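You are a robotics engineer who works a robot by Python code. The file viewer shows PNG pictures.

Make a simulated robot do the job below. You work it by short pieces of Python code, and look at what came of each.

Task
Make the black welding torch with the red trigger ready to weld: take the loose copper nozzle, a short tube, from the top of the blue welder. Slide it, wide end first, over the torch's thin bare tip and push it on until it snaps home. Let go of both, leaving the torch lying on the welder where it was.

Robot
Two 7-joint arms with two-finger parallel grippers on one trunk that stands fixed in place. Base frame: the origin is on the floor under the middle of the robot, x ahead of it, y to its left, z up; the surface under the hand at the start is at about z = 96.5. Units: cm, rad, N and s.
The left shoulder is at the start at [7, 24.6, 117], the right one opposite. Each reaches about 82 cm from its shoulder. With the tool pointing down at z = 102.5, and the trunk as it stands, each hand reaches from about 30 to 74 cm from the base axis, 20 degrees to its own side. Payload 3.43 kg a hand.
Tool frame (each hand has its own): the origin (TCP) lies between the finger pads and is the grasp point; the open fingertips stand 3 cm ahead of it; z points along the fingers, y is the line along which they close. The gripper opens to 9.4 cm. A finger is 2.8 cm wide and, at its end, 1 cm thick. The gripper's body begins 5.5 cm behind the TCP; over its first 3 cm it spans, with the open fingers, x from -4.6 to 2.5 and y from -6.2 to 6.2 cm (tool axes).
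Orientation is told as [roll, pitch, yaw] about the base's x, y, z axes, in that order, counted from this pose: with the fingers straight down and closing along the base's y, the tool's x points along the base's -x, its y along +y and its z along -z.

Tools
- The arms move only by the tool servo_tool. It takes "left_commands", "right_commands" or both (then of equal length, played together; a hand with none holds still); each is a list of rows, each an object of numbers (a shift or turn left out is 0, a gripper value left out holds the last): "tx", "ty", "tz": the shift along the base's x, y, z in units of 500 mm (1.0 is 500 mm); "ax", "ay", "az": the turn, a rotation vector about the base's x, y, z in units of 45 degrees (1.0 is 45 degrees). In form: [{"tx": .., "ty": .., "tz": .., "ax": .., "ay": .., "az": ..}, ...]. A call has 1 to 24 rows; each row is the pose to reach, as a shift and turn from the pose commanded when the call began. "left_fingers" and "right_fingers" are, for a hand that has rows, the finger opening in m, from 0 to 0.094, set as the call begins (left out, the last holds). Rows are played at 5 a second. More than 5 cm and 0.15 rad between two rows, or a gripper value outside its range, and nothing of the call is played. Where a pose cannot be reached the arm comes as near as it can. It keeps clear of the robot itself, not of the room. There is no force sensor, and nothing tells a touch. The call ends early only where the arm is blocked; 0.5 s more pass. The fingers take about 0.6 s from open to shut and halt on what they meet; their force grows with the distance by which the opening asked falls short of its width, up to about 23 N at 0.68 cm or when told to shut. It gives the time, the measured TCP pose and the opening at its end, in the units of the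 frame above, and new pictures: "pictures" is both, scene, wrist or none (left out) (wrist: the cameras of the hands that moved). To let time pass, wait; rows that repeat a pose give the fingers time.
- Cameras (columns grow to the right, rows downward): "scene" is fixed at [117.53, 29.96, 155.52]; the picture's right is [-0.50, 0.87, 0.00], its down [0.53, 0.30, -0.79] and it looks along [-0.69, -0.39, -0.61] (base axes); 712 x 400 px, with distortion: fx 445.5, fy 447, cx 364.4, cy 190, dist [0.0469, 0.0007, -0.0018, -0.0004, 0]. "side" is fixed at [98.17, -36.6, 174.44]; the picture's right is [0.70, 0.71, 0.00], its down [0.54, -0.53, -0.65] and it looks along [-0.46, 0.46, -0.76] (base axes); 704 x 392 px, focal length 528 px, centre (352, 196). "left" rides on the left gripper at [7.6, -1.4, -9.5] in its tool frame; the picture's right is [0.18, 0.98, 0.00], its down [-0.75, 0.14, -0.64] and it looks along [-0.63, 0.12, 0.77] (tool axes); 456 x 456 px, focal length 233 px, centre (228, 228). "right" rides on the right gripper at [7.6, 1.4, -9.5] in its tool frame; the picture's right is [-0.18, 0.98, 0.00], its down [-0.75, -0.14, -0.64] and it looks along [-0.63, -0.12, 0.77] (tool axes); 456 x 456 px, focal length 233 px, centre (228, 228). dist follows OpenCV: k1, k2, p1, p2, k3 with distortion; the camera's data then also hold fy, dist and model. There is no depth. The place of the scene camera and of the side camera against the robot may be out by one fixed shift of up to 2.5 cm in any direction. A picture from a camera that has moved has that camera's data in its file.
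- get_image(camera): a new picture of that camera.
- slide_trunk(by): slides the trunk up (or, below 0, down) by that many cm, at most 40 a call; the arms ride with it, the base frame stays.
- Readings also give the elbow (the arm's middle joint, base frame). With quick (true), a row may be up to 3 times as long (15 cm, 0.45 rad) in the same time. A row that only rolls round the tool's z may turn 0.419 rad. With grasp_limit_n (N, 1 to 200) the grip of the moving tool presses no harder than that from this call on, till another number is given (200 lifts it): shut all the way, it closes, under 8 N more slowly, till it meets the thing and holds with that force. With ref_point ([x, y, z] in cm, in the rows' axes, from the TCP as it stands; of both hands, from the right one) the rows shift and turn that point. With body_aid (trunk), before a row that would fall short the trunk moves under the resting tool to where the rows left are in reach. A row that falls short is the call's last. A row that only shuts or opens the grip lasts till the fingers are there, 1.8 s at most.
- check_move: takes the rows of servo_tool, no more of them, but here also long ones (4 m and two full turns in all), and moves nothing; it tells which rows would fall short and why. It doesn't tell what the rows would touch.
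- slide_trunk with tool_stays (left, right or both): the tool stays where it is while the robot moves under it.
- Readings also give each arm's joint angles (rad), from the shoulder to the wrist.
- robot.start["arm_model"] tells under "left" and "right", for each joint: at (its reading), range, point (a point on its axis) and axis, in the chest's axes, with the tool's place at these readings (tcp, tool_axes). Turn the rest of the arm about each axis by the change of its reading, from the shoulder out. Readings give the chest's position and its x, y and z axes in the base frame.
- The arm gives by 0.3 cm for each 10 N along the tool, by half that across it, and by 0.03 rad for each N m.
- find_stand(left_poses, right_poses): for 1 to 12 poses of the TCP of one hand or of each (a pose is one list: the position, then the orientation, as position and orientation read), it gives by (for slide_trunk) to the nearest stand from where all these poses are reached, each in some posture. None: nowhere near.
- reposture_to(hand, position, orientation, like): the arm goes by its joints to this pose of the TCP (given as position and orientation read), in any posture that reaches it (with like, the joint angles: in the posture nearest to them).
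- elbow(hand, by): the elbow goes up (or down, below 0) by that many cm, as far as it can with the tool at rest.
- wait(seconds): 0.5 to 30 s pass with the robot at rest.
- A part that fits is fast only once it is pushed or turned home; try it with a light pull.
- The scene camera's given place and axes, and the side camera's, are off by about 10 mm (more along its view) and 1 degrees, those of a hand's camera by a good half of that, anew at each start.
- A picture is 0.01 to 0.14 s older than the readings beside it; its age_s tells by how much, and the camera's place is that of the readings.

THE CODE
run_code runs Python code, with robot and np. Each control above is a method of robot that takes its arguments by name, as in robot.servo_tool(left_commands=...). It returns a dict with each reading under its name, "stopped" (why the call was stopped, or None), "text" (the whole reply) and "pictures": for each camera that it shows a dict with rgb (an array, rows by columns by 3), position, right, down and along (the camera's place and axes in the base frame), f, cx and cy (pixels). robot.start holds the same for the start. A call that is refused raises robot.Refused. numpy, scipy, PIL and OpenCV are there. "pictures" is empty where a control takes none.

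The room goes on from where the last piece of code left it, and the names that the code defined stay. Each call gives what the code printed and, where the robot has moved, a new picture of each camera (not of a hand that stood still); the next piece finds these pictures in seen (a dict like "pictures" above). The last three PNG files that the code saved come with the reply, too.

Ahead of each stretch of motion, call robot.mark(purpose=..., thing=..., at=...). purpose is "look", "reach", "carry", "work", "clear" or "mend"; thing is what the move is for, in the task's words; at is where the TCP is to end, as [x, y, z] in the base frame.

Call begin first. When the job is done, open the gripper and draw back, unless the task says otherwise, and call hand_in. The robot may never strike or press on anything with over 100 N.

Request:
begin()

```text
The code runs in /workdir/runs/start0.
t: 0.0
left_position: [56.96, 13.83, 123.25]
left_orientation: [0.0, -0.001, 0.001]
left_gripper_width: 9.42
left_joint angles: [2.541, 0.066, 0.48, 1.045, 0.302, -1.913, 0.99]
left_elbow: [25.47, 25.25, 139.61]
right_position: [53.92, -23.38, 127.14]
right_orientation: [0.0, 0.001, -0.002]
right_gripper_width: 9.38
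right_joint angles: [2.597, 0.421, 0.705, 1.185, 1.763, 2.114, 2.827]
right_elbow: [23.19, -34.65, 139.06]
trunk travel left (down, up): [-75.0, 9.0]
chest position: [0.02, -0.03, 116.98]
chest axes: [[1.0, -0.0004, -0.0002], [0.0004, 1.0, 0.0001], [0.0002, -0.0001, 1.0]]
at 0 s; pictures: scene, right, left, side
```

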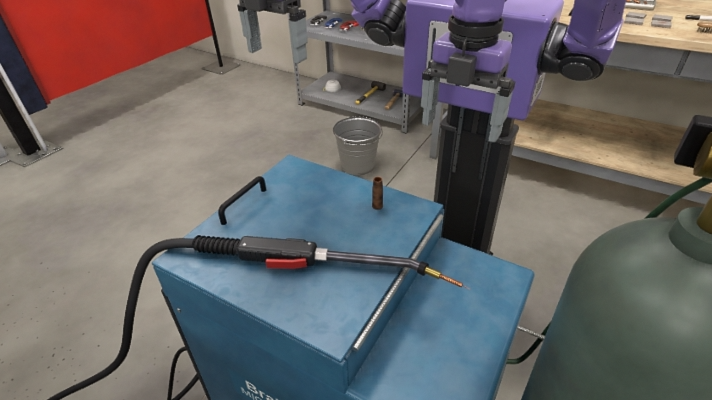

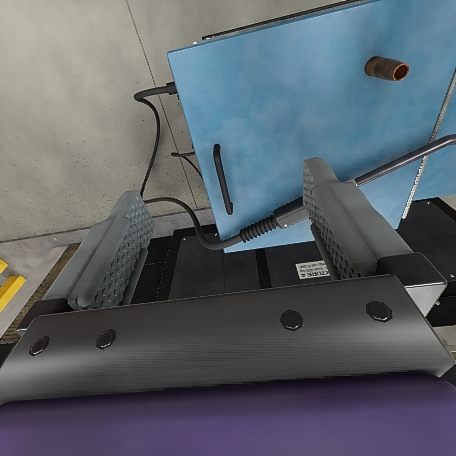

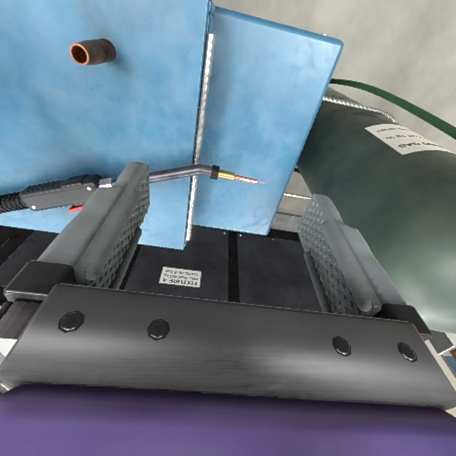

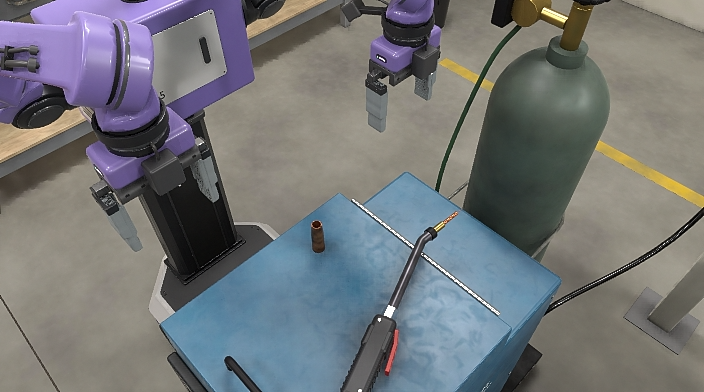

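```python
import numpy as np, cv2, json
from PIL import Image
S=robot.start
print(S.keys())
for k,v in S['pictures'].items():
    print(k,{a:(b if a!='rgb' else b.shape) for a,b in v.items()})
print(S['arm_model'])
def crop(p,box,s,name):
    im=Image.fromarray(p['rgb']).crop(box)
    im=im.resize((im.width*s,im.height*s),Image.BICUBIC); im.save(name)
P=S['pictures']
crop(P['scene'],(180,160,500,320),4,'a.png')
crop(P['side'],(290,190,480,392),5,'b.png')
crop(P['left'],(0,20,300,240),4,'c.png')
```

```text
dict_keys(['stopped', 'text', 't', 'left_position', 'left_orientation', 'left_gripper_width', 'left_joint angles', 'left_elbow', 'right_position', 'right_orientation', 'right_gripper_width', 'right_joint angles', 'right_elbow', 'trunk travel left (down, up)', 'chest position', 'chest axes', 'pictures', 'arm_model'])
scene {'position': array([117.53,  29.96, 155.52]), 'right': array([-0.4954,  0.8686,  0.    ]), 'down': array([ 0.5277,  0.301 , -0.7943]), 'along': array([-0.69  , -0.3935, -0.6075]), 'f': 445.5, 'cx': 364.4, 'cy': 190.0, 'fy': 447.0, 'dist': array([ 0.0469,  0.0007, -0.0018, -0.0004,  0.    ]), 'model': 'radial', 'age_s': 0.108, 'rgb': (400, 712, 3)}
right {'position': array([ 46.34, -21.86, 136.52]), 'right': array([0.1846, 0.9828, 0.0012]), 'down': array([ 0.7545, -0.1426,  0.6407]), 'along': array([ 0.6298, -0.1173, -0.7679]), 'f': 232.8, 'cx': 228.0, 'cy': 228.0, 'age_s': 0.093, 'rgb': (456, 456, 3)}
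left {'position': array([ 49.42,  12.55, 132.69]), 'right': array([-1.822e-01,  9.832e-01,  4.000e-04]), 'down': array([0.7535, 0.1394, 0.6425]), 'along': array([ 0.6317,  0.1174, -0.7662]), 'f': 232.8, 'cx': 228.0, 'cy': 228.0, 'age_s': 0.085, 'rgb': (456, 456, 3)}
side {'position': array([ 98.17, -36.6 , 174.44]), 'right': array([0.7028, 0.7113, 0.    ]), 'down': array([ 0.5387, -0.5323, -0.653 ]), 'along': array([-0.4645,  0.4589, -0.7574]), 'f': 528.4, 'cx': 352.0, 'cy': 196.0, 'age_s': 0.092, 'rgb': (392, 704, 3)}
{'left': {'at': [2.54085, 0.06667, 0.47979, 1.04458, 0.30229, -1.91306, 0.99013], 'range': [[-1.15192, 2.96706], [-0.40143, 2.56563], [-2.56563, 2.56563], [0.03491, 2.51327], [-2.86234, 2.86234], [-2.86234, 2.86234], [-3.00197, 3.00197]], 'point': [[6.98, 17.71, 0.01], [6.98, 24.63, 0.01], [11.88, 25.21, 7.16], [25.53, 25.2, 22.43], [35.82, 22.15, 25.27], [57.0, 13.85, 25.31], [57.0, 13.85, 19.81]], 'axis': [[0.0, -1.0, 0.0001], [-0.825, 0.0, 0.5651], [-0.5638, -0.0666, -0.8232], [0.3474, 0.8851, -0.3096], [-0.9311, 0.3648, -0.0019], [-0.7243, -0.4748, 0.5], [-0.0003, 0.0002, 1.0]], 'slides': [False, False, False, False, False, False, False], 'tcp': [57.01, 13.85, 6.31], 'tool_axes': [[-1.0, 0.0002, -0.0003], [0.0002, 1.0, -0.0002], [0.0003, -0.0002, -1.0]]}, 'right': {'at': [2.59635, 0.42097, 0.70529, 1.1856, 1.76366, 2.11359, 2.82726], 'range': [[-1.15192, 2.96706], [-0.40143, 2.56563], [-2.56563, 2.56563], [0.03491, 2.51327], [-2.86234, 2.86234], [-2.86234, 2.86234], [-3.00197, 3.00197]], 'point': [[6.98, -17.7, 0.01], [6.98, -24.62, 0.01], [11.09, -28.17, 6.79], [23.02, -34.7, 22.11], [33.17, -32.26, 25.91], [53.83, -23.28, 29.03], [53.83, -23.28, 23.53]], 'axis': [[0.0, -1.0, 0.0001], [0.8551, 0.0, -0.5185], [0.4732, -0.4087, 0.7804], [-0.393, 0.695,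 0.6022], [0.9085, 0.3948, 0.1372], [0.2682, 0.8235, -0.4998], [0.0, 0.0004, -1.0]], 'slides': [False, False, False, False, False, False, False], 'tcp': [53.83, -23.27, 10.03], 'tool_axes': [[-1.0, 0.0006, 0.0], [0.0007, 1.0, 0.0004], [0.0, 0.0004, -1.0]]}}
at 0 s; pictures: a.png, b.png, c.png
```

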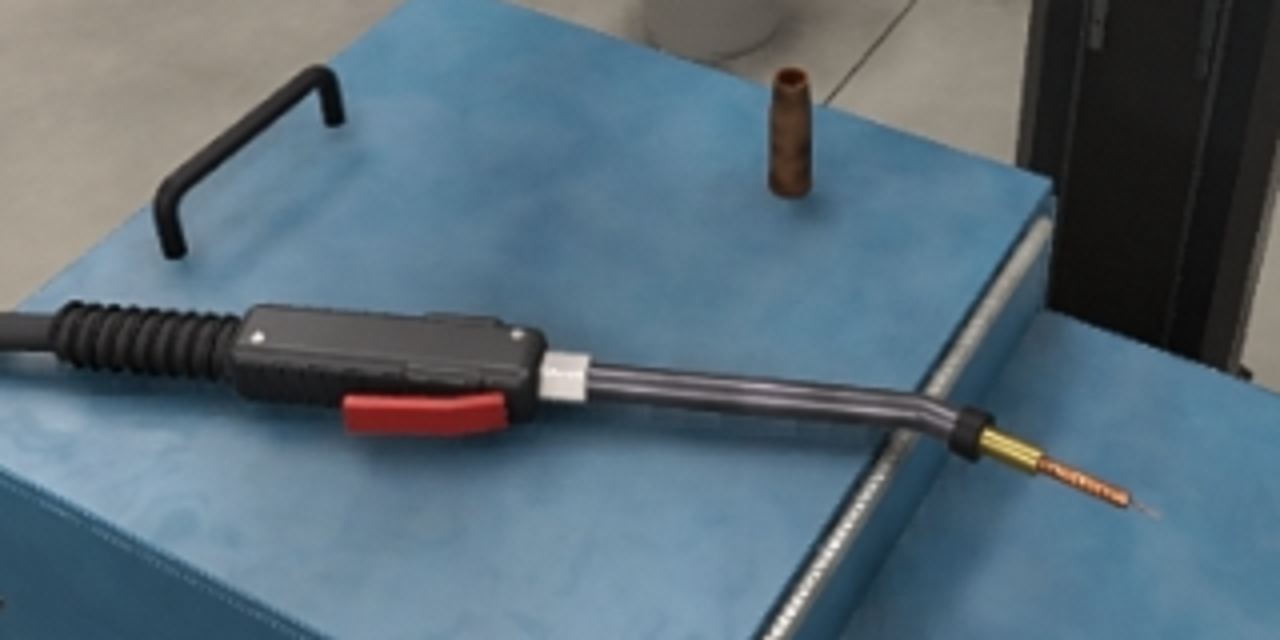

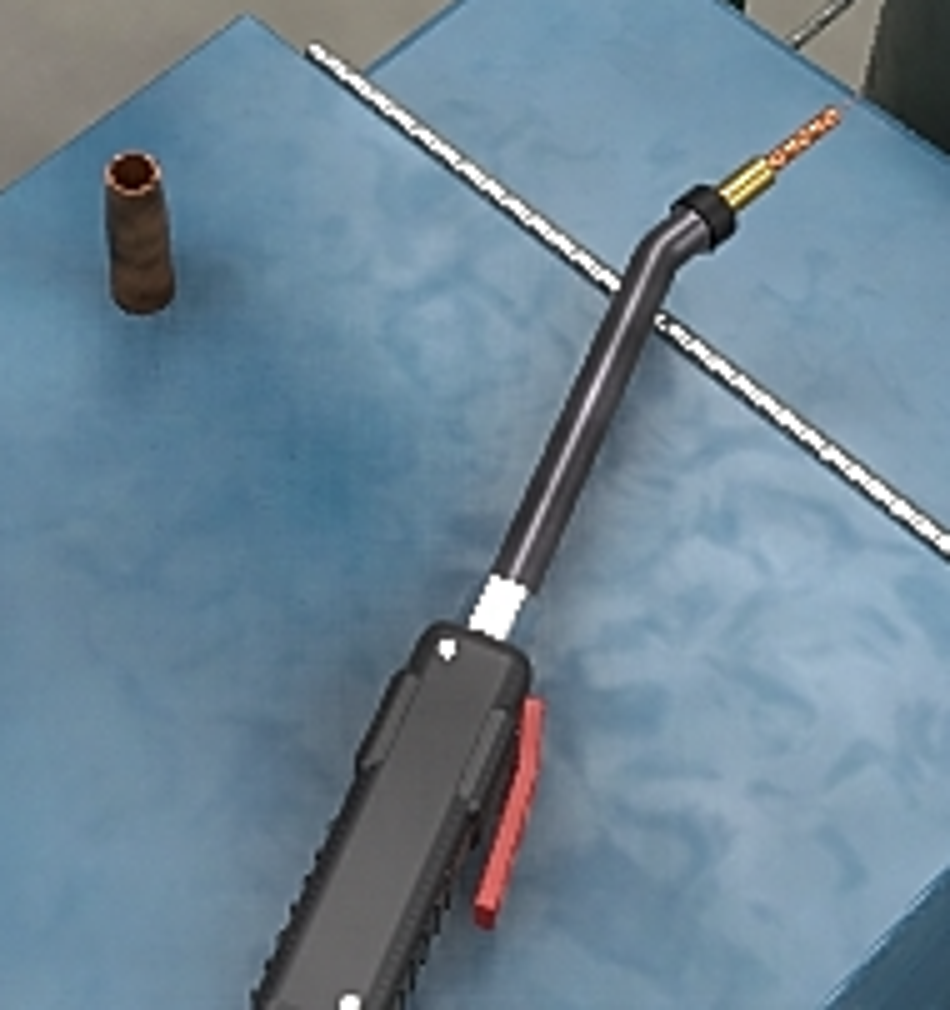

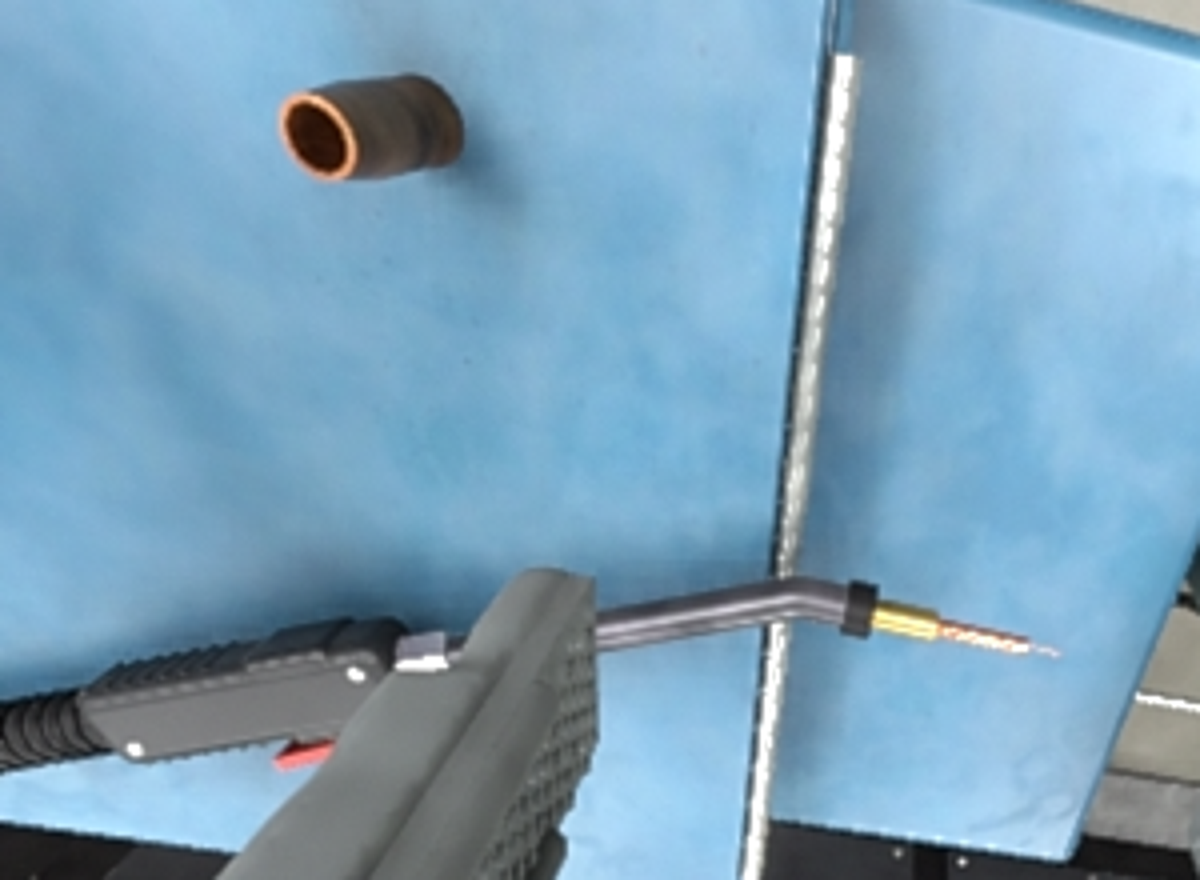

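```python
crop(P['right'],(150,0,456,270),4,'a.png')
crop(P['scene'],(130,130,560,400),3,'b.png')
crop(P['side'],(140,150,600,392),3,'c.png')
```

```text
at 0 s; pictures: a.png, b.png, c.png
```

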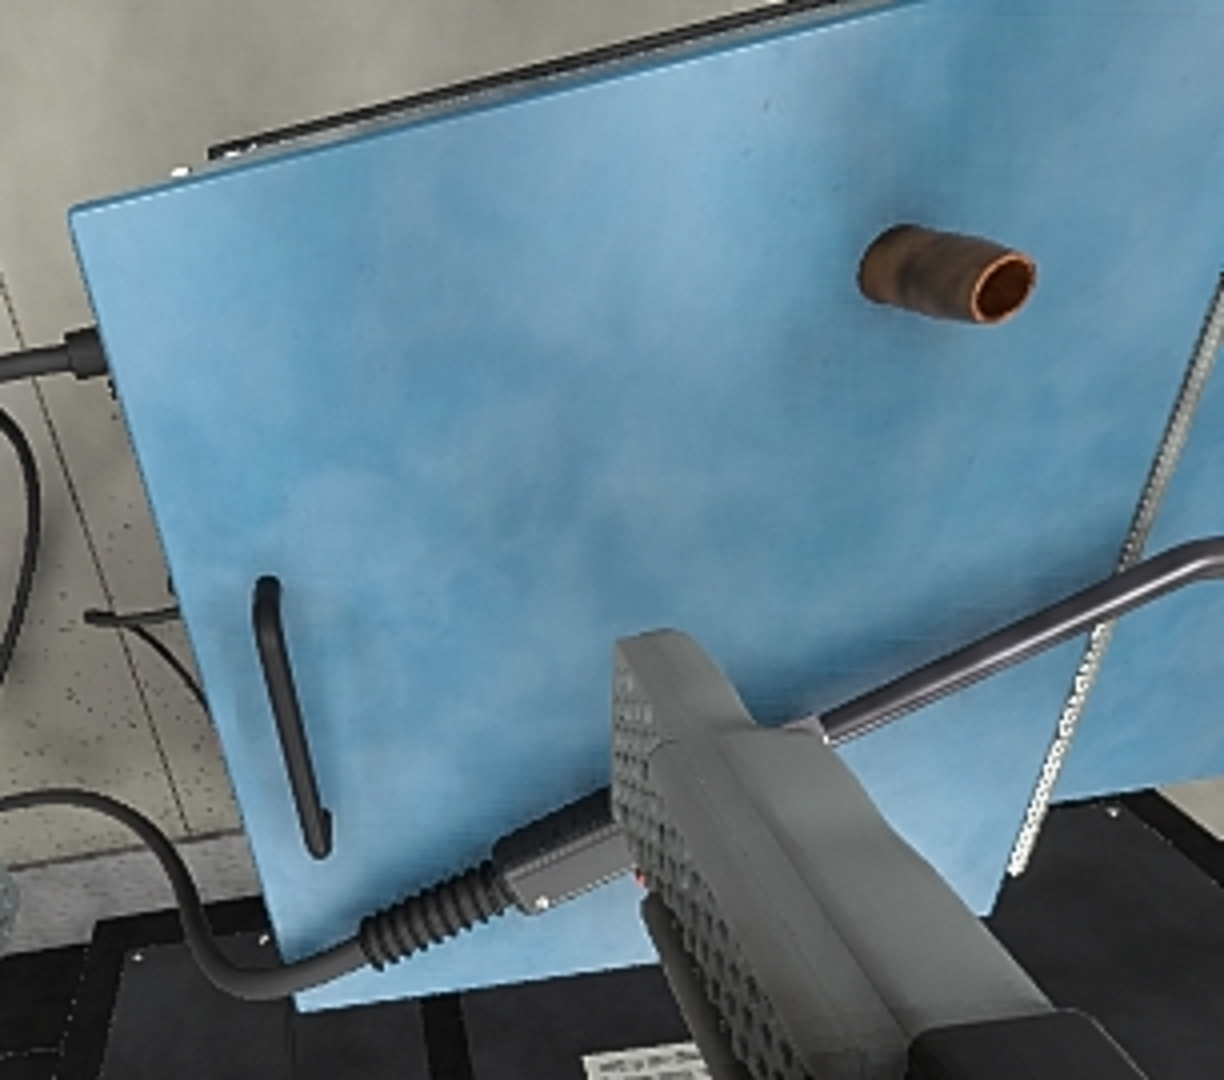

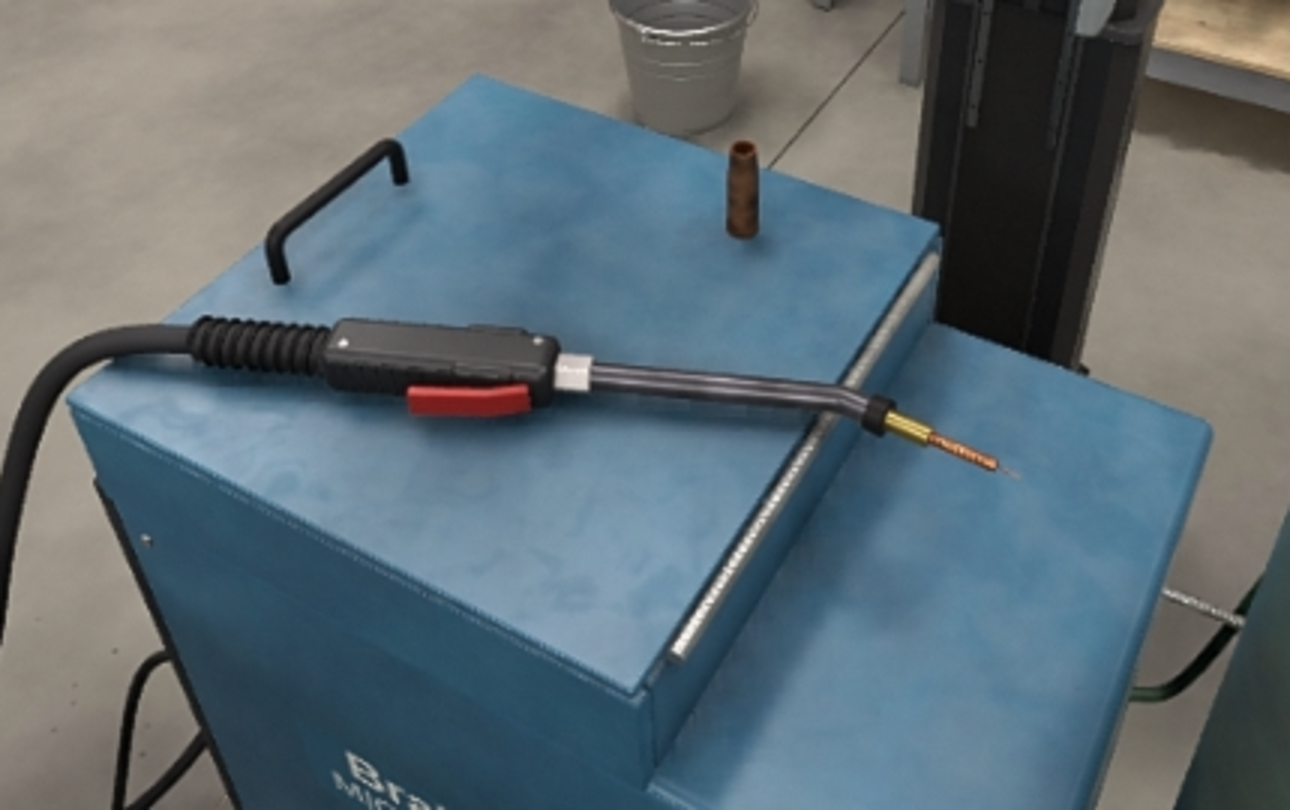

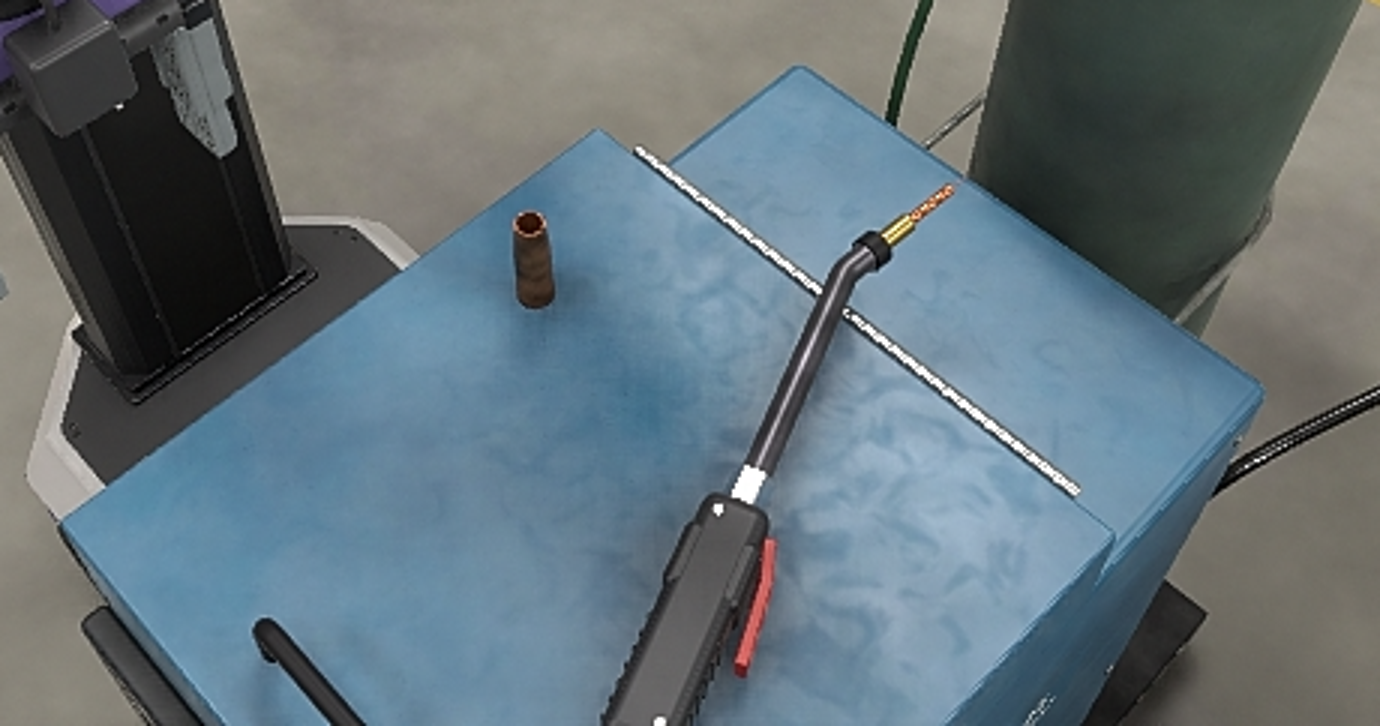

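```python
from scipy.spatial.transform import Rotation as Rot
from scipy.optimize import least_squares
def camR(p):
    R=np.array([p['right'],p['down'],p['along']],float)
    U,_,Vt=np.linalg.svd(R); return U@Vt
def proj(p,X,d=None):
    R=camR(p); c=np.array(p['position'],float)
    if d is not None:
        c=c+R.T@d[:3]; R=Rot.from_rotvec(d[3:6]).as_matrix()@R
    q=(np.atleast_2d(X)-c)@R.T
    x=q[:,0]/q[:,2]; y=q[:,1]/q[:,2]
    if 'dist' in p:
        k1,k2,p1,p2,k3=p['dist']; r2=x*x+y*y; g=1+k1*r2+k2*r2**2+k3*r2**3
        x,y=x*g+2*p1*x*y+p2*(r2+2*x*x), y*g+p1*(r2+2*y*y)+2*p2*x*y
    o=np.stack([p['f']*x+p['cx'],p.get('fy',p['f'])*y+p['cy']],1)
    return o[0] if np.ndim(X)==1 else o
def Z(ox,oy,s): return lambda u,v:(ox+u/s,oy+v/s)
sa=Z(180,160,4); sb=Z(130,130,3); da=Z(290,190,5); db=Z(140,150,3); la=Z(0,20,4); ra=Z(150,0,4)
obs={
'ntop':{'scene':sa(791,77),'side':da(133,172),'left':la(318,136),'right':ra(1004,287)},
'tipend':{'scene':sa(1128,500),'side':da(836,114),'left':la(1029,645)},
'junc':{'scene':sa(1039,462),'side':da(768,168),'left':la(937,626)},
'collar':{'scene':sa(971,433),'side':da(704,216),'left':la(860,609)},
'screw1':{'scene':sa(517,334),'side':da(447,649),'left':la(356,675)},
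'screw2':{'scene':sa(257,337),'side':da(349,1003),'left':la(134,749),'right':ra(542,903)},
'nut':{'scene':sa(589,378),'side':da(514,581),'right':ra(822,730)},
'c_nr':{'scene':sb(476,73),'side':db(60,524),'right':ra(70,211)},
'c_nl':{'scene':sb(940,224),'side':db(597,128)},
'c_fl':{'scene':sb(634,695),'side':db(1113,537)},
'c_fr':{'scene':sb(68,402),'right':ra(298,1011)},
'h_n':{'scene':sb(932,256),'side':db(637,149),'left':la(846,57)},
'h_f':{'scene':sb(677,657),'side':db(1078,493),'right':ra(1016,874)},
'low_nl':{'scene':sb(1211,424),'side':db(799,66),'left':(342,42)},
'trig':{'scene':sa(346,400),'side':da(485,910),'left':la(278,765)},
}
def BA(obs,P):
    cams=list(P); names=list(obs)
    def un(x): return {c:x[6*i:6*i+6] for i,c in enumerate(cams)}, x[6*len(cams):].reshape(-1,3)
    def f(x):
        D,X=un(x); r=[]
        for n,Xi in zip(names,X):
            for c,uv in obs[n].items(): r+=list((proj(P[c],Xi,D[c])-uv)/0.5)
        for c in cams:
            sp,sr=(1.5,0.012) if c in('scene','side') else (0.35,0.007)
            r+=list(D[c][:3]/sp)+list(D[c][3:]/sr)
        return np.array(r)
    x0=np.r_[np.zeros(6*len(cams)),np.tile([60,0,97.],len(names))]
    s=least_squares(f,x0,loss='soft_l1'); D,X=un(s.x)
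    for n,Xi in zip(names,X): print(n,Xi.round(2),{c:(proj(P[c],Xi,D[c])-uv).round(1).tolist() for c,uv in obs[n].items()})
    for c in cams: print(c,D[c].round(3))
    return D,dict(zip(names,X))
D,X=BA(obs,P)
```

```text
ntop [ 53.72  -2.   102.84] {'scene': [-0.1, -0.1], 'side': [-0.1, -0.0], 'left': [0.1, 0.0], 'right': [-0.0, 0.0]}
tipend [67.07 20.97 97.74] {'scene': [-0.1, 0.1], 'side': [0.1, -0.3], 'left': [-0.1, -0.1]}
junc [66.93 17.02 97.8 ] {'scene': [0.2, 0.0], 'side': [-0.2, 0.1], 'left': [-0.0, 0.2]}
collar [66.73 13.78 97.74] {'scene': [0.0, -0.2], 'side': [0.3, 0.1], 'left': [-0.0, -0.2]}
screw1 [72.5  -5.97 99.41] {'scene': [-0.1, -0.1], 'side': [0.1, 0.0], 'left': [0.0, -0.1]}
screw2 [ 78.16 -16.04  99.44] {'scene': [0.5, -0.2], 'side': [-0.0, 0.1], 'left': [0.1, 0.4], 'right': [-0.4, -0.1]}
nut [71.82 -2.41 97.7 ] {'scene': [1.2, 0.0], 'side': [-1.6, 1.8], 'right': [0.5, 0.7]}
c_nr [ 46.69 -30.53  95.75] {'scene': [-0.2, 0.2], 'side': [0.0, -0.2], 'right': [-0.0, -0.0]}
c_nl [46.62  9.9  95.67] {'scene': [-0.1, 0.1], 'side': [-0.0, -0.1]}
c_fl [87.29  9.72 95.27] {'scene': [-0.1, 0.1], 'side': [-0.1, -0.2]}
c_fr [ 87.34 -30.57  95.6 ] {'scene': [-0.1, -0.1], 'right': [0.1, -0.1]}
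h_n [49.76 10.67 95.46] {'scene': [0.4, -0.0], 'side': [0.5, 0.1], 'left': [-0.3, -0.1]}
h_f [84.48 10.56 95.35] {'scene': [-0.1, -0.1], 'side': [0.3, -0.1], 'right': [-0.1, -0.3]}
low_nl [47.06 30.37 86.51] {'scene': [-0.2, 0.0], 'side': [-0.4, 0.1], 'left': [0.3, 0.2]}
trig [ 78.73 -10.88  98.4 ] {'scene': [-0.3, 0.3], 'side': [0.0, -0.4], 'left': [-0.1, -0.1]}
scene [ 1.5   -0.235 -0.801  0.01   0.004 -0.016]
right [-0.014  0.084  0.102 -0.005  0.003 -0.003]
left [-0.028 -0.076 -0.03  -0.002 -0.005 -0.001]
side [-0.327 -0.856  0.299  0.004  0.002 -0.002]
at 0 s; pictures: none, as the robot has not moved
```

```python
crop(P['scene'],(500,90,712,400),3,'a.png')
crop(P['side'],(420,0,640,280),4,'b.png')
crop(P['side'],(60,0,460,270),3,'c.png')
def ray(p,uv,d=None):
    R=camR(p); c=np.array(p['position'],float)
    if d is not None:
        c=c+R.T@d[:3]; R=Rot.from_rotvec(d[3:6]).as_matrix()@R
    if 'dist' in p:
        K=np.array([[p['f'],0,p['cx']],[0,p['fy'],p['cy']],[0,0,1]])
        x,y=cv2.undistortPoints(np.array([[uv]],float),K,np.array(p['dist']))[0,0]
    else: x,y=(uv[0]-p['cx'])/p['f'],(uv[1]-p['cy'])/p['f']
    v=R.T@np.array([x,y,1.]); return c,v/np.linalg.norm(v)
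def tri(rs):
    A=sum(np.eye(3)-np.outer(v,v) for c,v in rs); b=sum((np.eye(3)-np.outer(v,v))@c for c,v in rs)
    x=np.linalg.solve(A,b); return x,[round(float(np.linalg.norm(np.cross(x-c,v))),2) for c,v in rs]
```

```text
at 0 s; pictures: a.png, b.png, c.png
```

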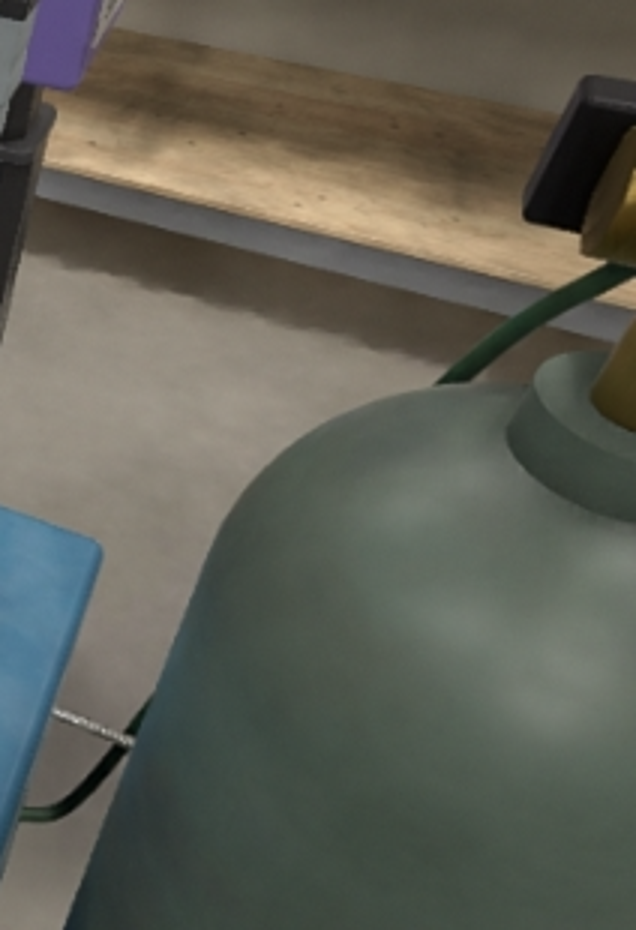

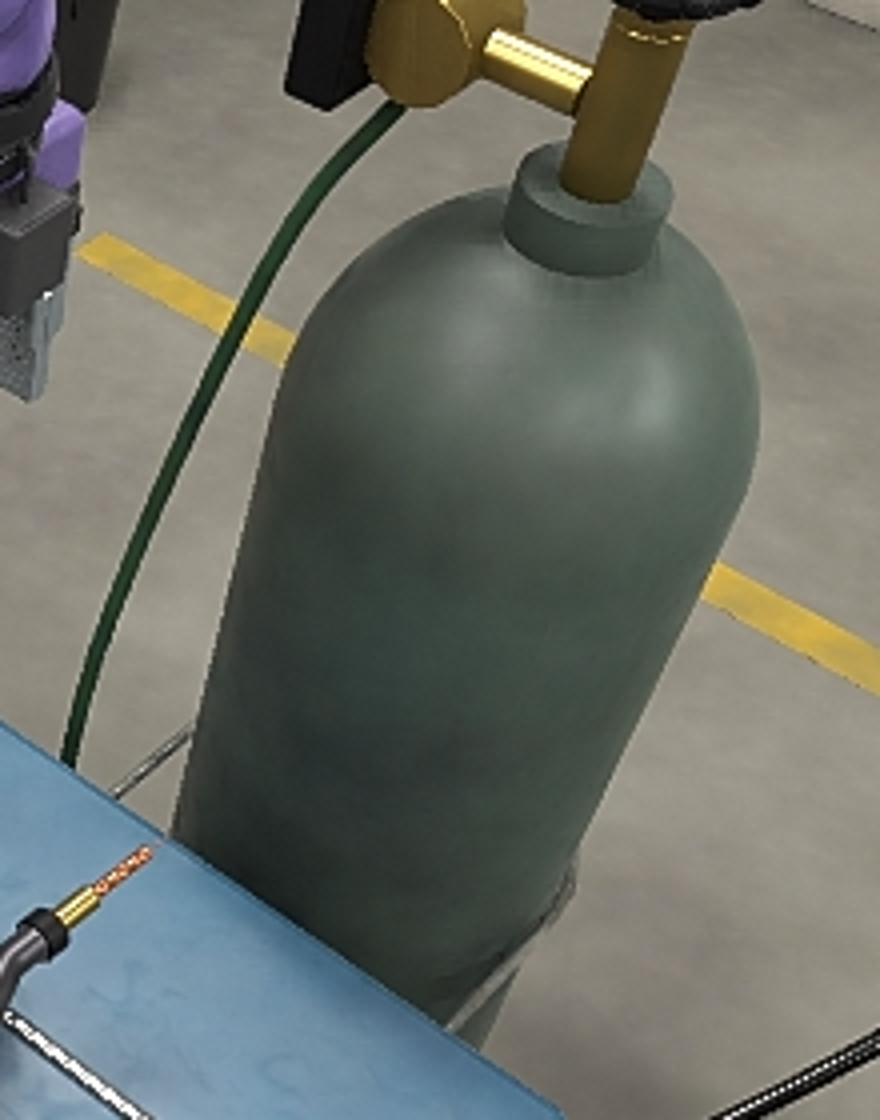

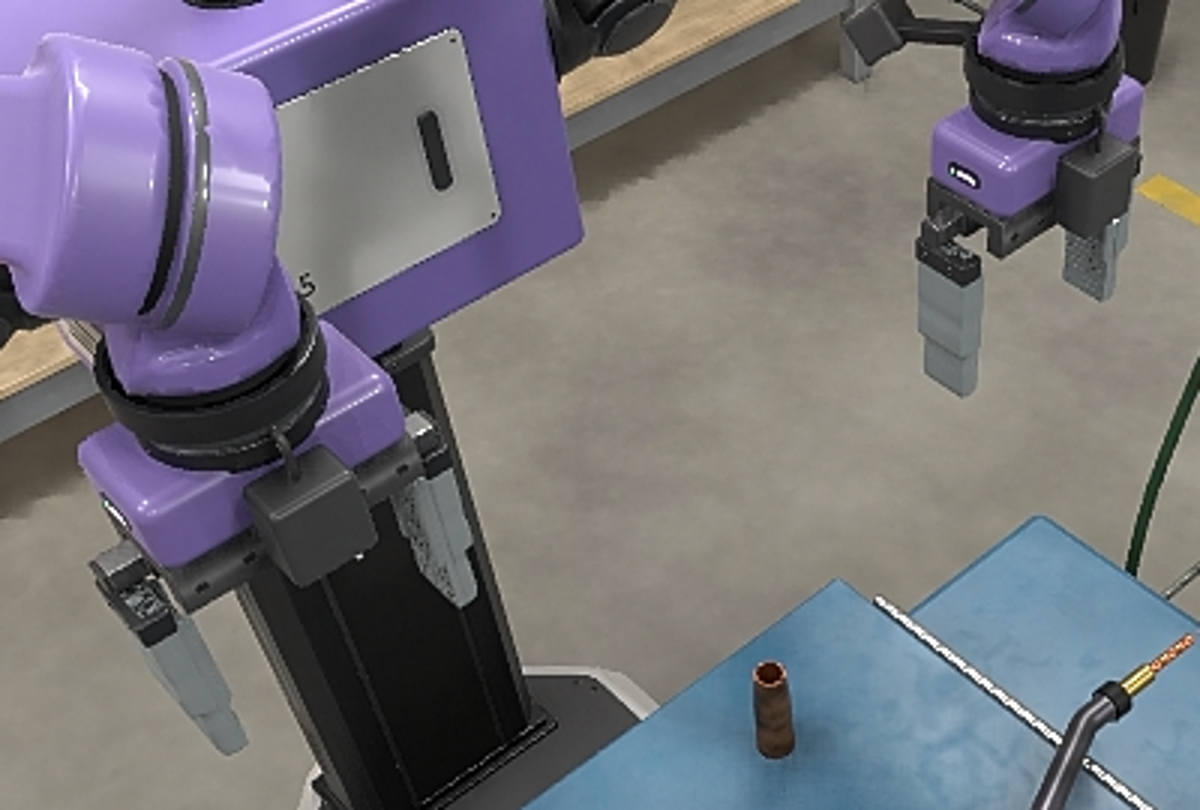

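```python
za=Z(500,90,3); zb=Z(420,0,4)
# cylinder fit: axis (x,y), R, dome centre z
sil=[('scene',za(70,915)),('scene',za(140,725)),('scene',za(200,575)),('side',zb(175,820)),('side',zb(235,575)),('side',zb(270,430)),('side',zb(600,810)),('side',zb(705,590)),('left',(297,165)),('left',(322,105))]
def f(x):
    r=[]
    for c,uv in sil[:8]:
        o,v=ray(P[c],uv,D[c]); n=np.array([-v[1],v[0]]);n/=np.linalg.norm(n)
        r.append(abs((x[:2]-o[:2])@n)-x[2])
    return r
s=least_squares(f,[67,47,11]); print(s.x,np.round(s.fun,2))
cyl=s.x
o,v=ray(P['side'],zb(598,180),D['side']); t=(cyl[:2]-o[:2])@v[:2]/(v[:2]@v[:2]); print('neck top',o+t*v)
print('reg box corner',tri([ray(P['scene'],za(527,218),D['scene']),ray(P['side'],zb(286,92),D['side'])]))
print('reg box corner2',tri([ray(P['scene'],za(580,232),D['scene']),ray(P['side'],zb(327,108),D['side'])]))
print('hose',tri([ray(P['scene'],za(620,272),D['scene']),ray(P['side'],zb(400,108),D['side'])]))
def ori2R(o): return Rot.from_euler('xyz',o).as_matrix()@np.diag([-1.,1,-1])
def pose(r,h): return np.array(r[h+'_position'],float),ori2R(r[h+'_orientation'])
def draw(p,pts,box,s,name,d=None,lines=()):
    im=np.array(Image.fromarray(p['rgb']).crop(box).resize(((box[2]-box[0])*s,(box[3]-box[1])*s),Image.BICUBIC))
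    for q in pts:
        u=(proj(p,np.array(q,float),d)-box[:2])*s
        cv2.circle(im,(int(u[0]),int(u[1])),2,(0,255,0),-1)
    for L in lines:
        u=((proj(p,np.array(L,float),d)-box[:2])*s).astype(np.int32)
        cv2.polylines(im,[u],False,(0,255,0),1,cv2.LINE_AA)
    if name: Image.fromarray(im).save(name)
    return im
pts=[]
for h in('left','right'):
    p,R=pose(S,h)
    for sy in(-1,1):
        for x in(-1.4,1.4):
            for y in (4.7,5.7): pts.append(p+R@[x,sy*y,3])
draw(P['side'],pts,(80,60,460,270),4,'a.png',D['side'])
draw(P['scene'],pts,(220,0,540,190),4,'b.png',D['scene'])
draw(P['left'],pts[:8],(60,130,400,330),4,'c.png',D['left'])
```

```text
[67.40031898 46.18690295 11.03841148] [-0.07  0.07  0.01 -0.04 -0.    0.04  0.04 -0.04]
neck top [ 67.27105868  46.13972209 122.12933791]
reg box corner (array([ 53.41951678,  42.87365209, 121.36845984]), [0.36, 0.36])
reg box corner2 (array([ 54.66681397,  44.42413939, 121.21871601]), [0.32, 0.32])
hose (array([ 57.58833063,  45.75233508, 121.67209124]), [0.11, 0.11])
at 0 s; pictures: a.png, b.png, c.png
```

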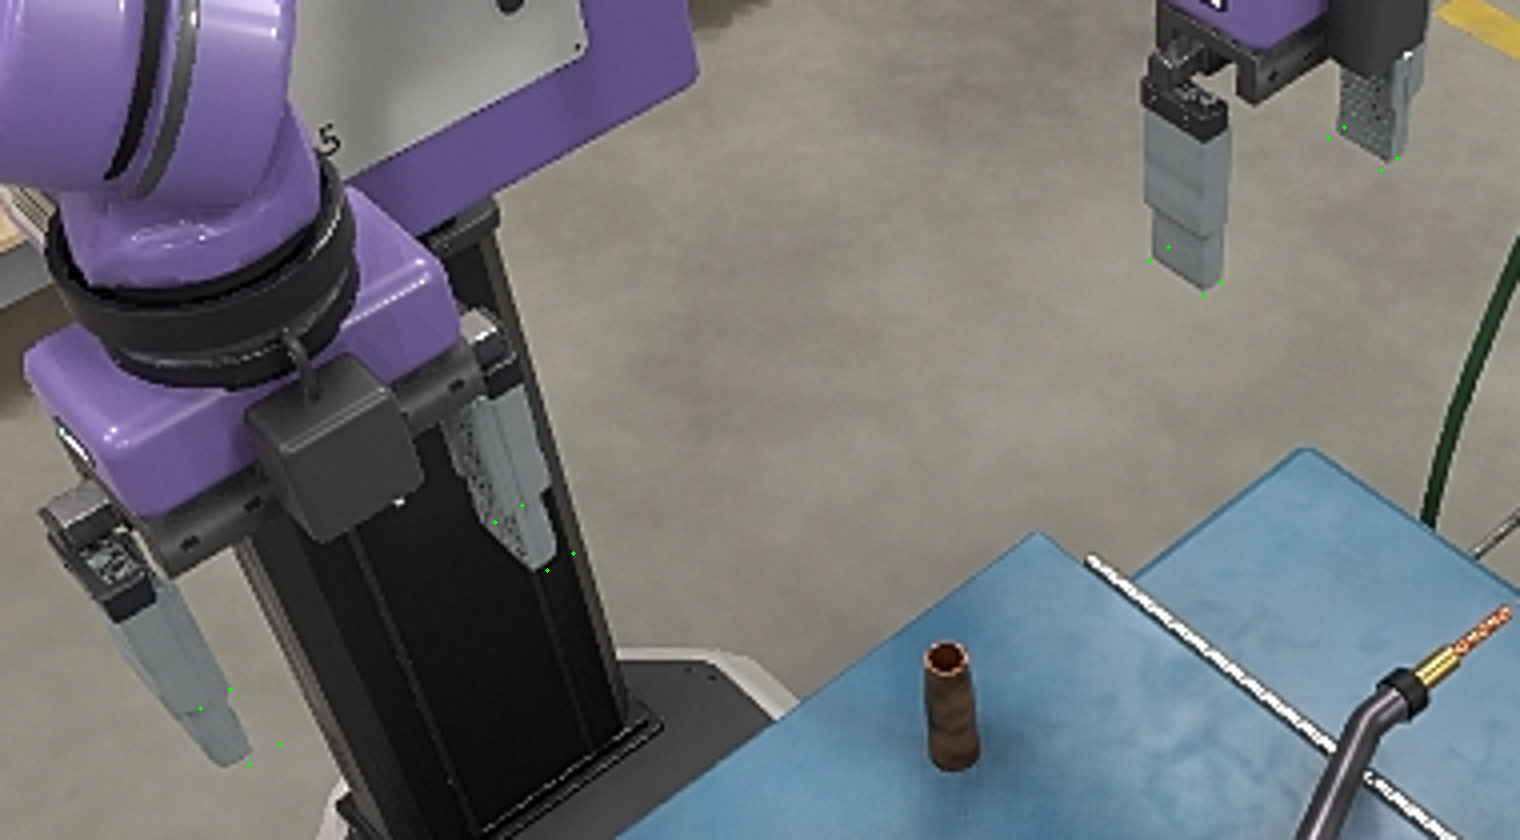

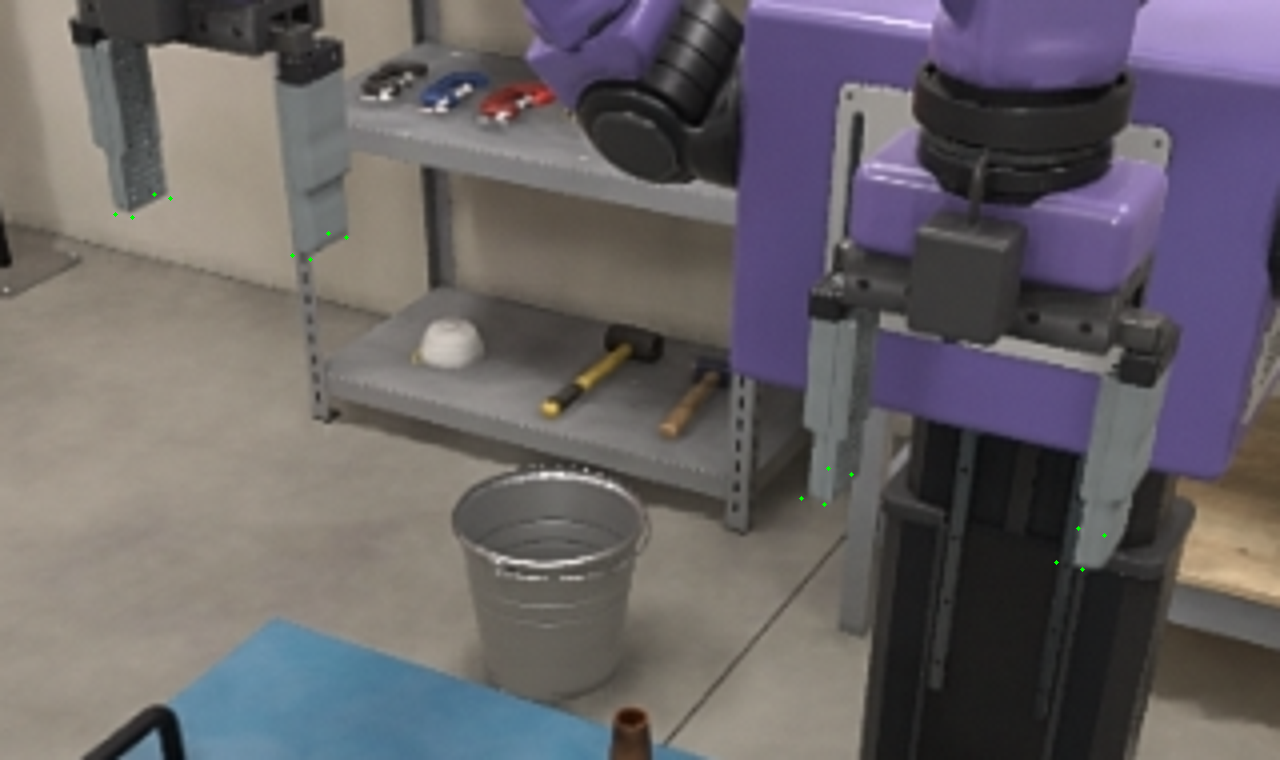

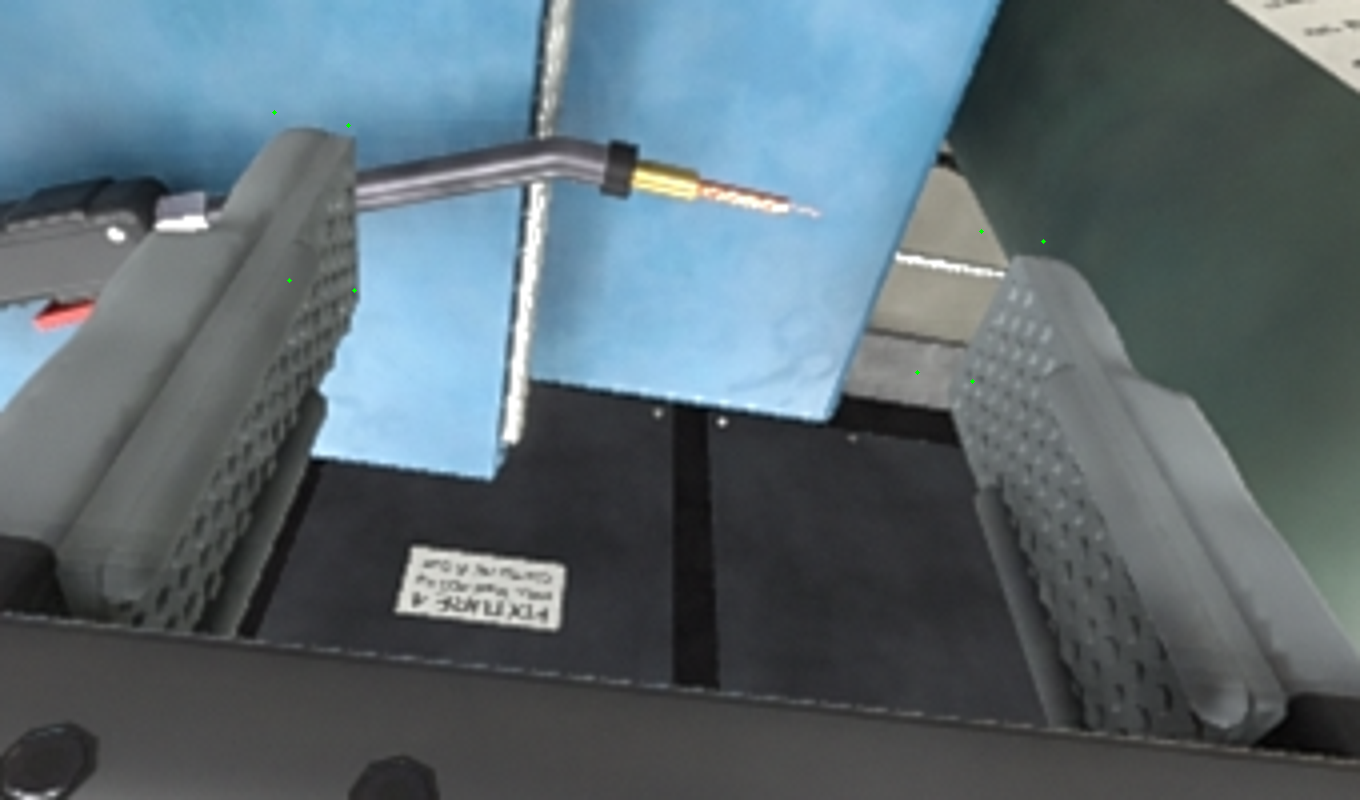

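```python
AM=S['arm_model']
def fk(h,q,chest=np.array([0,0,117.])):
    m=AM[h]; R=np.eye(3); t=np.zeros(3); pts=[]
    for i in range(7):
        a=np.array(m['axis'][i]);a/=np.linalg.norm(a); p=np.array(m['point'][i])
        pts.append(R@p+t+chest)
        Ri=Rot.from_rotvec(a*(q[i]-m['at'][i])).as_matrix()
        t=t+R@(p-Ri@p); R=R@Ri
    return R@np.array(m['tcp'])+t+chest, R@np.array(m['tool_axes']).T, pts
def ik(h,p,R,q0,w=0.3):
    lo,hi=np.array(AM[h]['range']).T
    def f(q):
        pp,RR,_=fk(h,q); return np.r_[pp-p,20*Rot.from_matrix(RR@R.T).as_rotvec(),w*(q-q0)*0.3]
    s=least_squares(f,np.clip(q0,lo+1e-3,hi-1e-3),bounds=(lo,hi)); return s.x,np.linalg.norm(s.fun[:6])
def R2ori(R): return Rot.from_matrix(R@np.diag([-1.,1,-1])).as_euler('xyz')
def frame(z,x):
    z=np.array(z,float);z/=np.linalg.norm(z);x=np.array(x,float);x-=z*(x@z);x/=np.linalg.norm(x)
    return np.stack([x,np.cross(z,x),z],1)
rad=np.radians
def Rpick(a,az):
    hdir=np.array([np.cos(rad(az)),np.sin(rad(az)),0]); return frame(hdir*np.sin(rad(a))+np.array([0,0,-np.cos(rad(a))]),[0,0,-1])
def Rins(a,r,u=np.array([0.047,0.999,0])):
    rv=np.array([-np.sin(rad(r)),0,np.cos(rad(r))]); rv-=u*(rv@u); rv/=np.linalg.norm(rv)
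    return frame(-u*np.cos(rad(a))-rv*np.sin(rad(a)),-u)
def Rneck(t,nd=np.array([0.36,-0.933,0])):
    n=np.array([-nd[1],nd[0],0]); return frame(n*np.sin(rad(t))+np.array([0,0,-np.cos(rad(t))]),nd)
def interp(p0,R0,p1,R1,n):
    rv=Rot.from_matrix(R1@R0.T).as_rotvec()
    return [(p0+(p1-p0)*k/n,Rot.from_rotvec(rv*k/n).as_matrix()@R0) for k in range(1,n+1)]
def simpath(h,q,wps,n=10,v=2):
    p,R,_=fk(h,q)
    for p1,R1 in wps:
        for k,(pp,RR) in enumerate(interp(p,R,np.array(p1,float),R1,n)):
            q,e=ik(h,pp,RR,q)
            if (k+1)%(n//v)==0: print(pp.round(1),q.round(2),round(e,2),'elbow',fk(h,q)[2][3].round(0))
        p,R=np.array(p1,float),R1
    return q
ql=np.array(S['left_joint angles']); qr=np.array(S['right_joint angles'])
for a,az,r in[(73,-15,45),(73,-15,60)]:
    print(a,az,r)
    Rp=Rpick(a,az); g=np.array([53.7,-2,99.5])
    simpath('left',ql,[(g-7*Rp[:,2]+[0,0,2],Rp),(g,Rp),(g+[0,0,9],Rp),([64,26.8,101],Rins(a,r)),([67,18,97.8],Rins(a,r))])
print('right')
Rn=Rneck(23); simpath('right',qr,[(np.array([69,5,97.8])-9*Rn[:,2],Rn),(np.array([69,5,97.8])-2*Rn[:,2],Rn)])
```

```text
73 -15 45
[ 52.1   6.8 113.4] [ 2.96 -0.04  0.45  1.99 -0.38 -0.46  0.84] 0.0 elbow [ 15.  22. 145.]
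[ 47.2  -0.3 103.5] [ 2.43 -0.01  0.73  2.29 -2.28 -1.42  3.  ] 0.0 elbow [ 28.  22. 137.]
[ 50.5  -1.1 101.5] [ 2.34 -0.05  0.68  2.16 -2.35 -1.37  2.99] 0.0 elbow [ 29.  21. 135.]
[53.7 -2.  99.5] [ 2.25 -0.09  0.64  2.02 -2.41 -1.3   2.97] 0.0 elbow [ 31.  20. 133.]
[ 53.7  -2.  104. ] [ 2.38 -0.04  0.68  2.07 -2.36 -1.21  2.89] 0.0 elbow [ 29.  22. 136.]
[ 53.7  -2.  108.5] [ 2.5   0.01  0.72  2.09 -2.3  -1.11  2.79] 0.0 elbow [ 26.  23. 139.]
[ 58.8  12.4 104.8] [ 2.39  0.53  0.6   2.07 -2.35 -0.76  3.  ] 0.0 elbow [ 26.  38. 134.]
[ 64.   26.8 101. ] [ 2.46  0.38  0.05  1.72 -1.97  0.27  3.  ] 0.0 elbow [ 26.  35. 136.]
[65.5 22.4 99.4] [ 2.36  0.38  0.2   1.67 -1.87  0.13  2.98] 0.0 elbow [ 28.  35. 134.]
[67.  18.  97.8] [ 2.23  0.39  0.37  1.6  -1.84 -0.03  2.98] 0.0 elbow [ 30.  35. 131.]
73 -15 60
[ 52.1   6.8 113.4] [ 2.96 -0.04  0.45  1.99 -0.38 -0.46  0.84] 0.0 elbow [ 15.  22. 145.]
[ 47.2  -0.3 103.5] [ 2.43 -0.01  0.73  2.29 -2.28 -1.42  3.  ] 0.0 elbow [ 28.  22. 137.]
[ 50.5  -1.1 101.5] [ 2.34 -0.05  0.68  2.16 -2.35 -1.37  2.99] 0.0 elbow [ 29.  21. 135.]
[53.7 -2.  99.5] [ 2.25 -0.09  0.64  2.02 -2.41 -1.3   2.97] 0.0 elbow [ 31.  20. 133.]
[ 53.7  -2.  104. ] [ 2.38 -0.04  0.68  2.07 -2.36 -1.21  2.89] 0.0 elbow [ 29.  22. 136.]
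[ 53.7  -2.  108.5] [ 2.5   0.01  0.72  2.09 -2.3  -1.11  2.79] 0.0 elbow [ 26.  23. 139.]
[ 58.8  12.4 104.8] [ 2.21  0.71  0.74  2.11 -2.59 -0.88  3.  ] 0.0 elbow [ 27.  42. 129.]
[ 64.   26.8 101. ] [ 2.06  1.07  0.77  1.83 -2.44 -0.28  3.  ] 0.0 elbow [ 22.  49. 123.]
[65.5 22.4 99.4] [ 1.77  1.01  1.08  1.78 -2.44 -0.42  3.  ] 0.0 elbow [ 25.  48. 119.]
[67.  18.  97.8] [ 1.56  0.9   1.31  1.7  -2.45 -0.52  3.  ] 0.0 elbow [ 27.  46. 116.]
right
[ 59.8  -9.8 116.6] [2.33 0.26 0.93 1.26 1.73 1.61 2.45] 0.0 elbow [ 29. -30. 135.]
[ 65.7   3.7 106.1] [ 1.98 -0.02  1.04  0.95  1.68  1.24  1.73] 0.0 elbow [ 34. -21. 127.]
[ 67.    4.2 102.9] [ 1.89 -0.07  1.03  0.85  1.67  1.21  1.71] 0.0 elbow [ 35. -20. 125.]
[68.3  4.7 99.6] [ 1.79 -0.13  1.02  0.71  1.67  1.19  1.67] 0.0 elbow [ 35. -18. 122.]
at 0 s; pictures: none, as the robot has not moved
```

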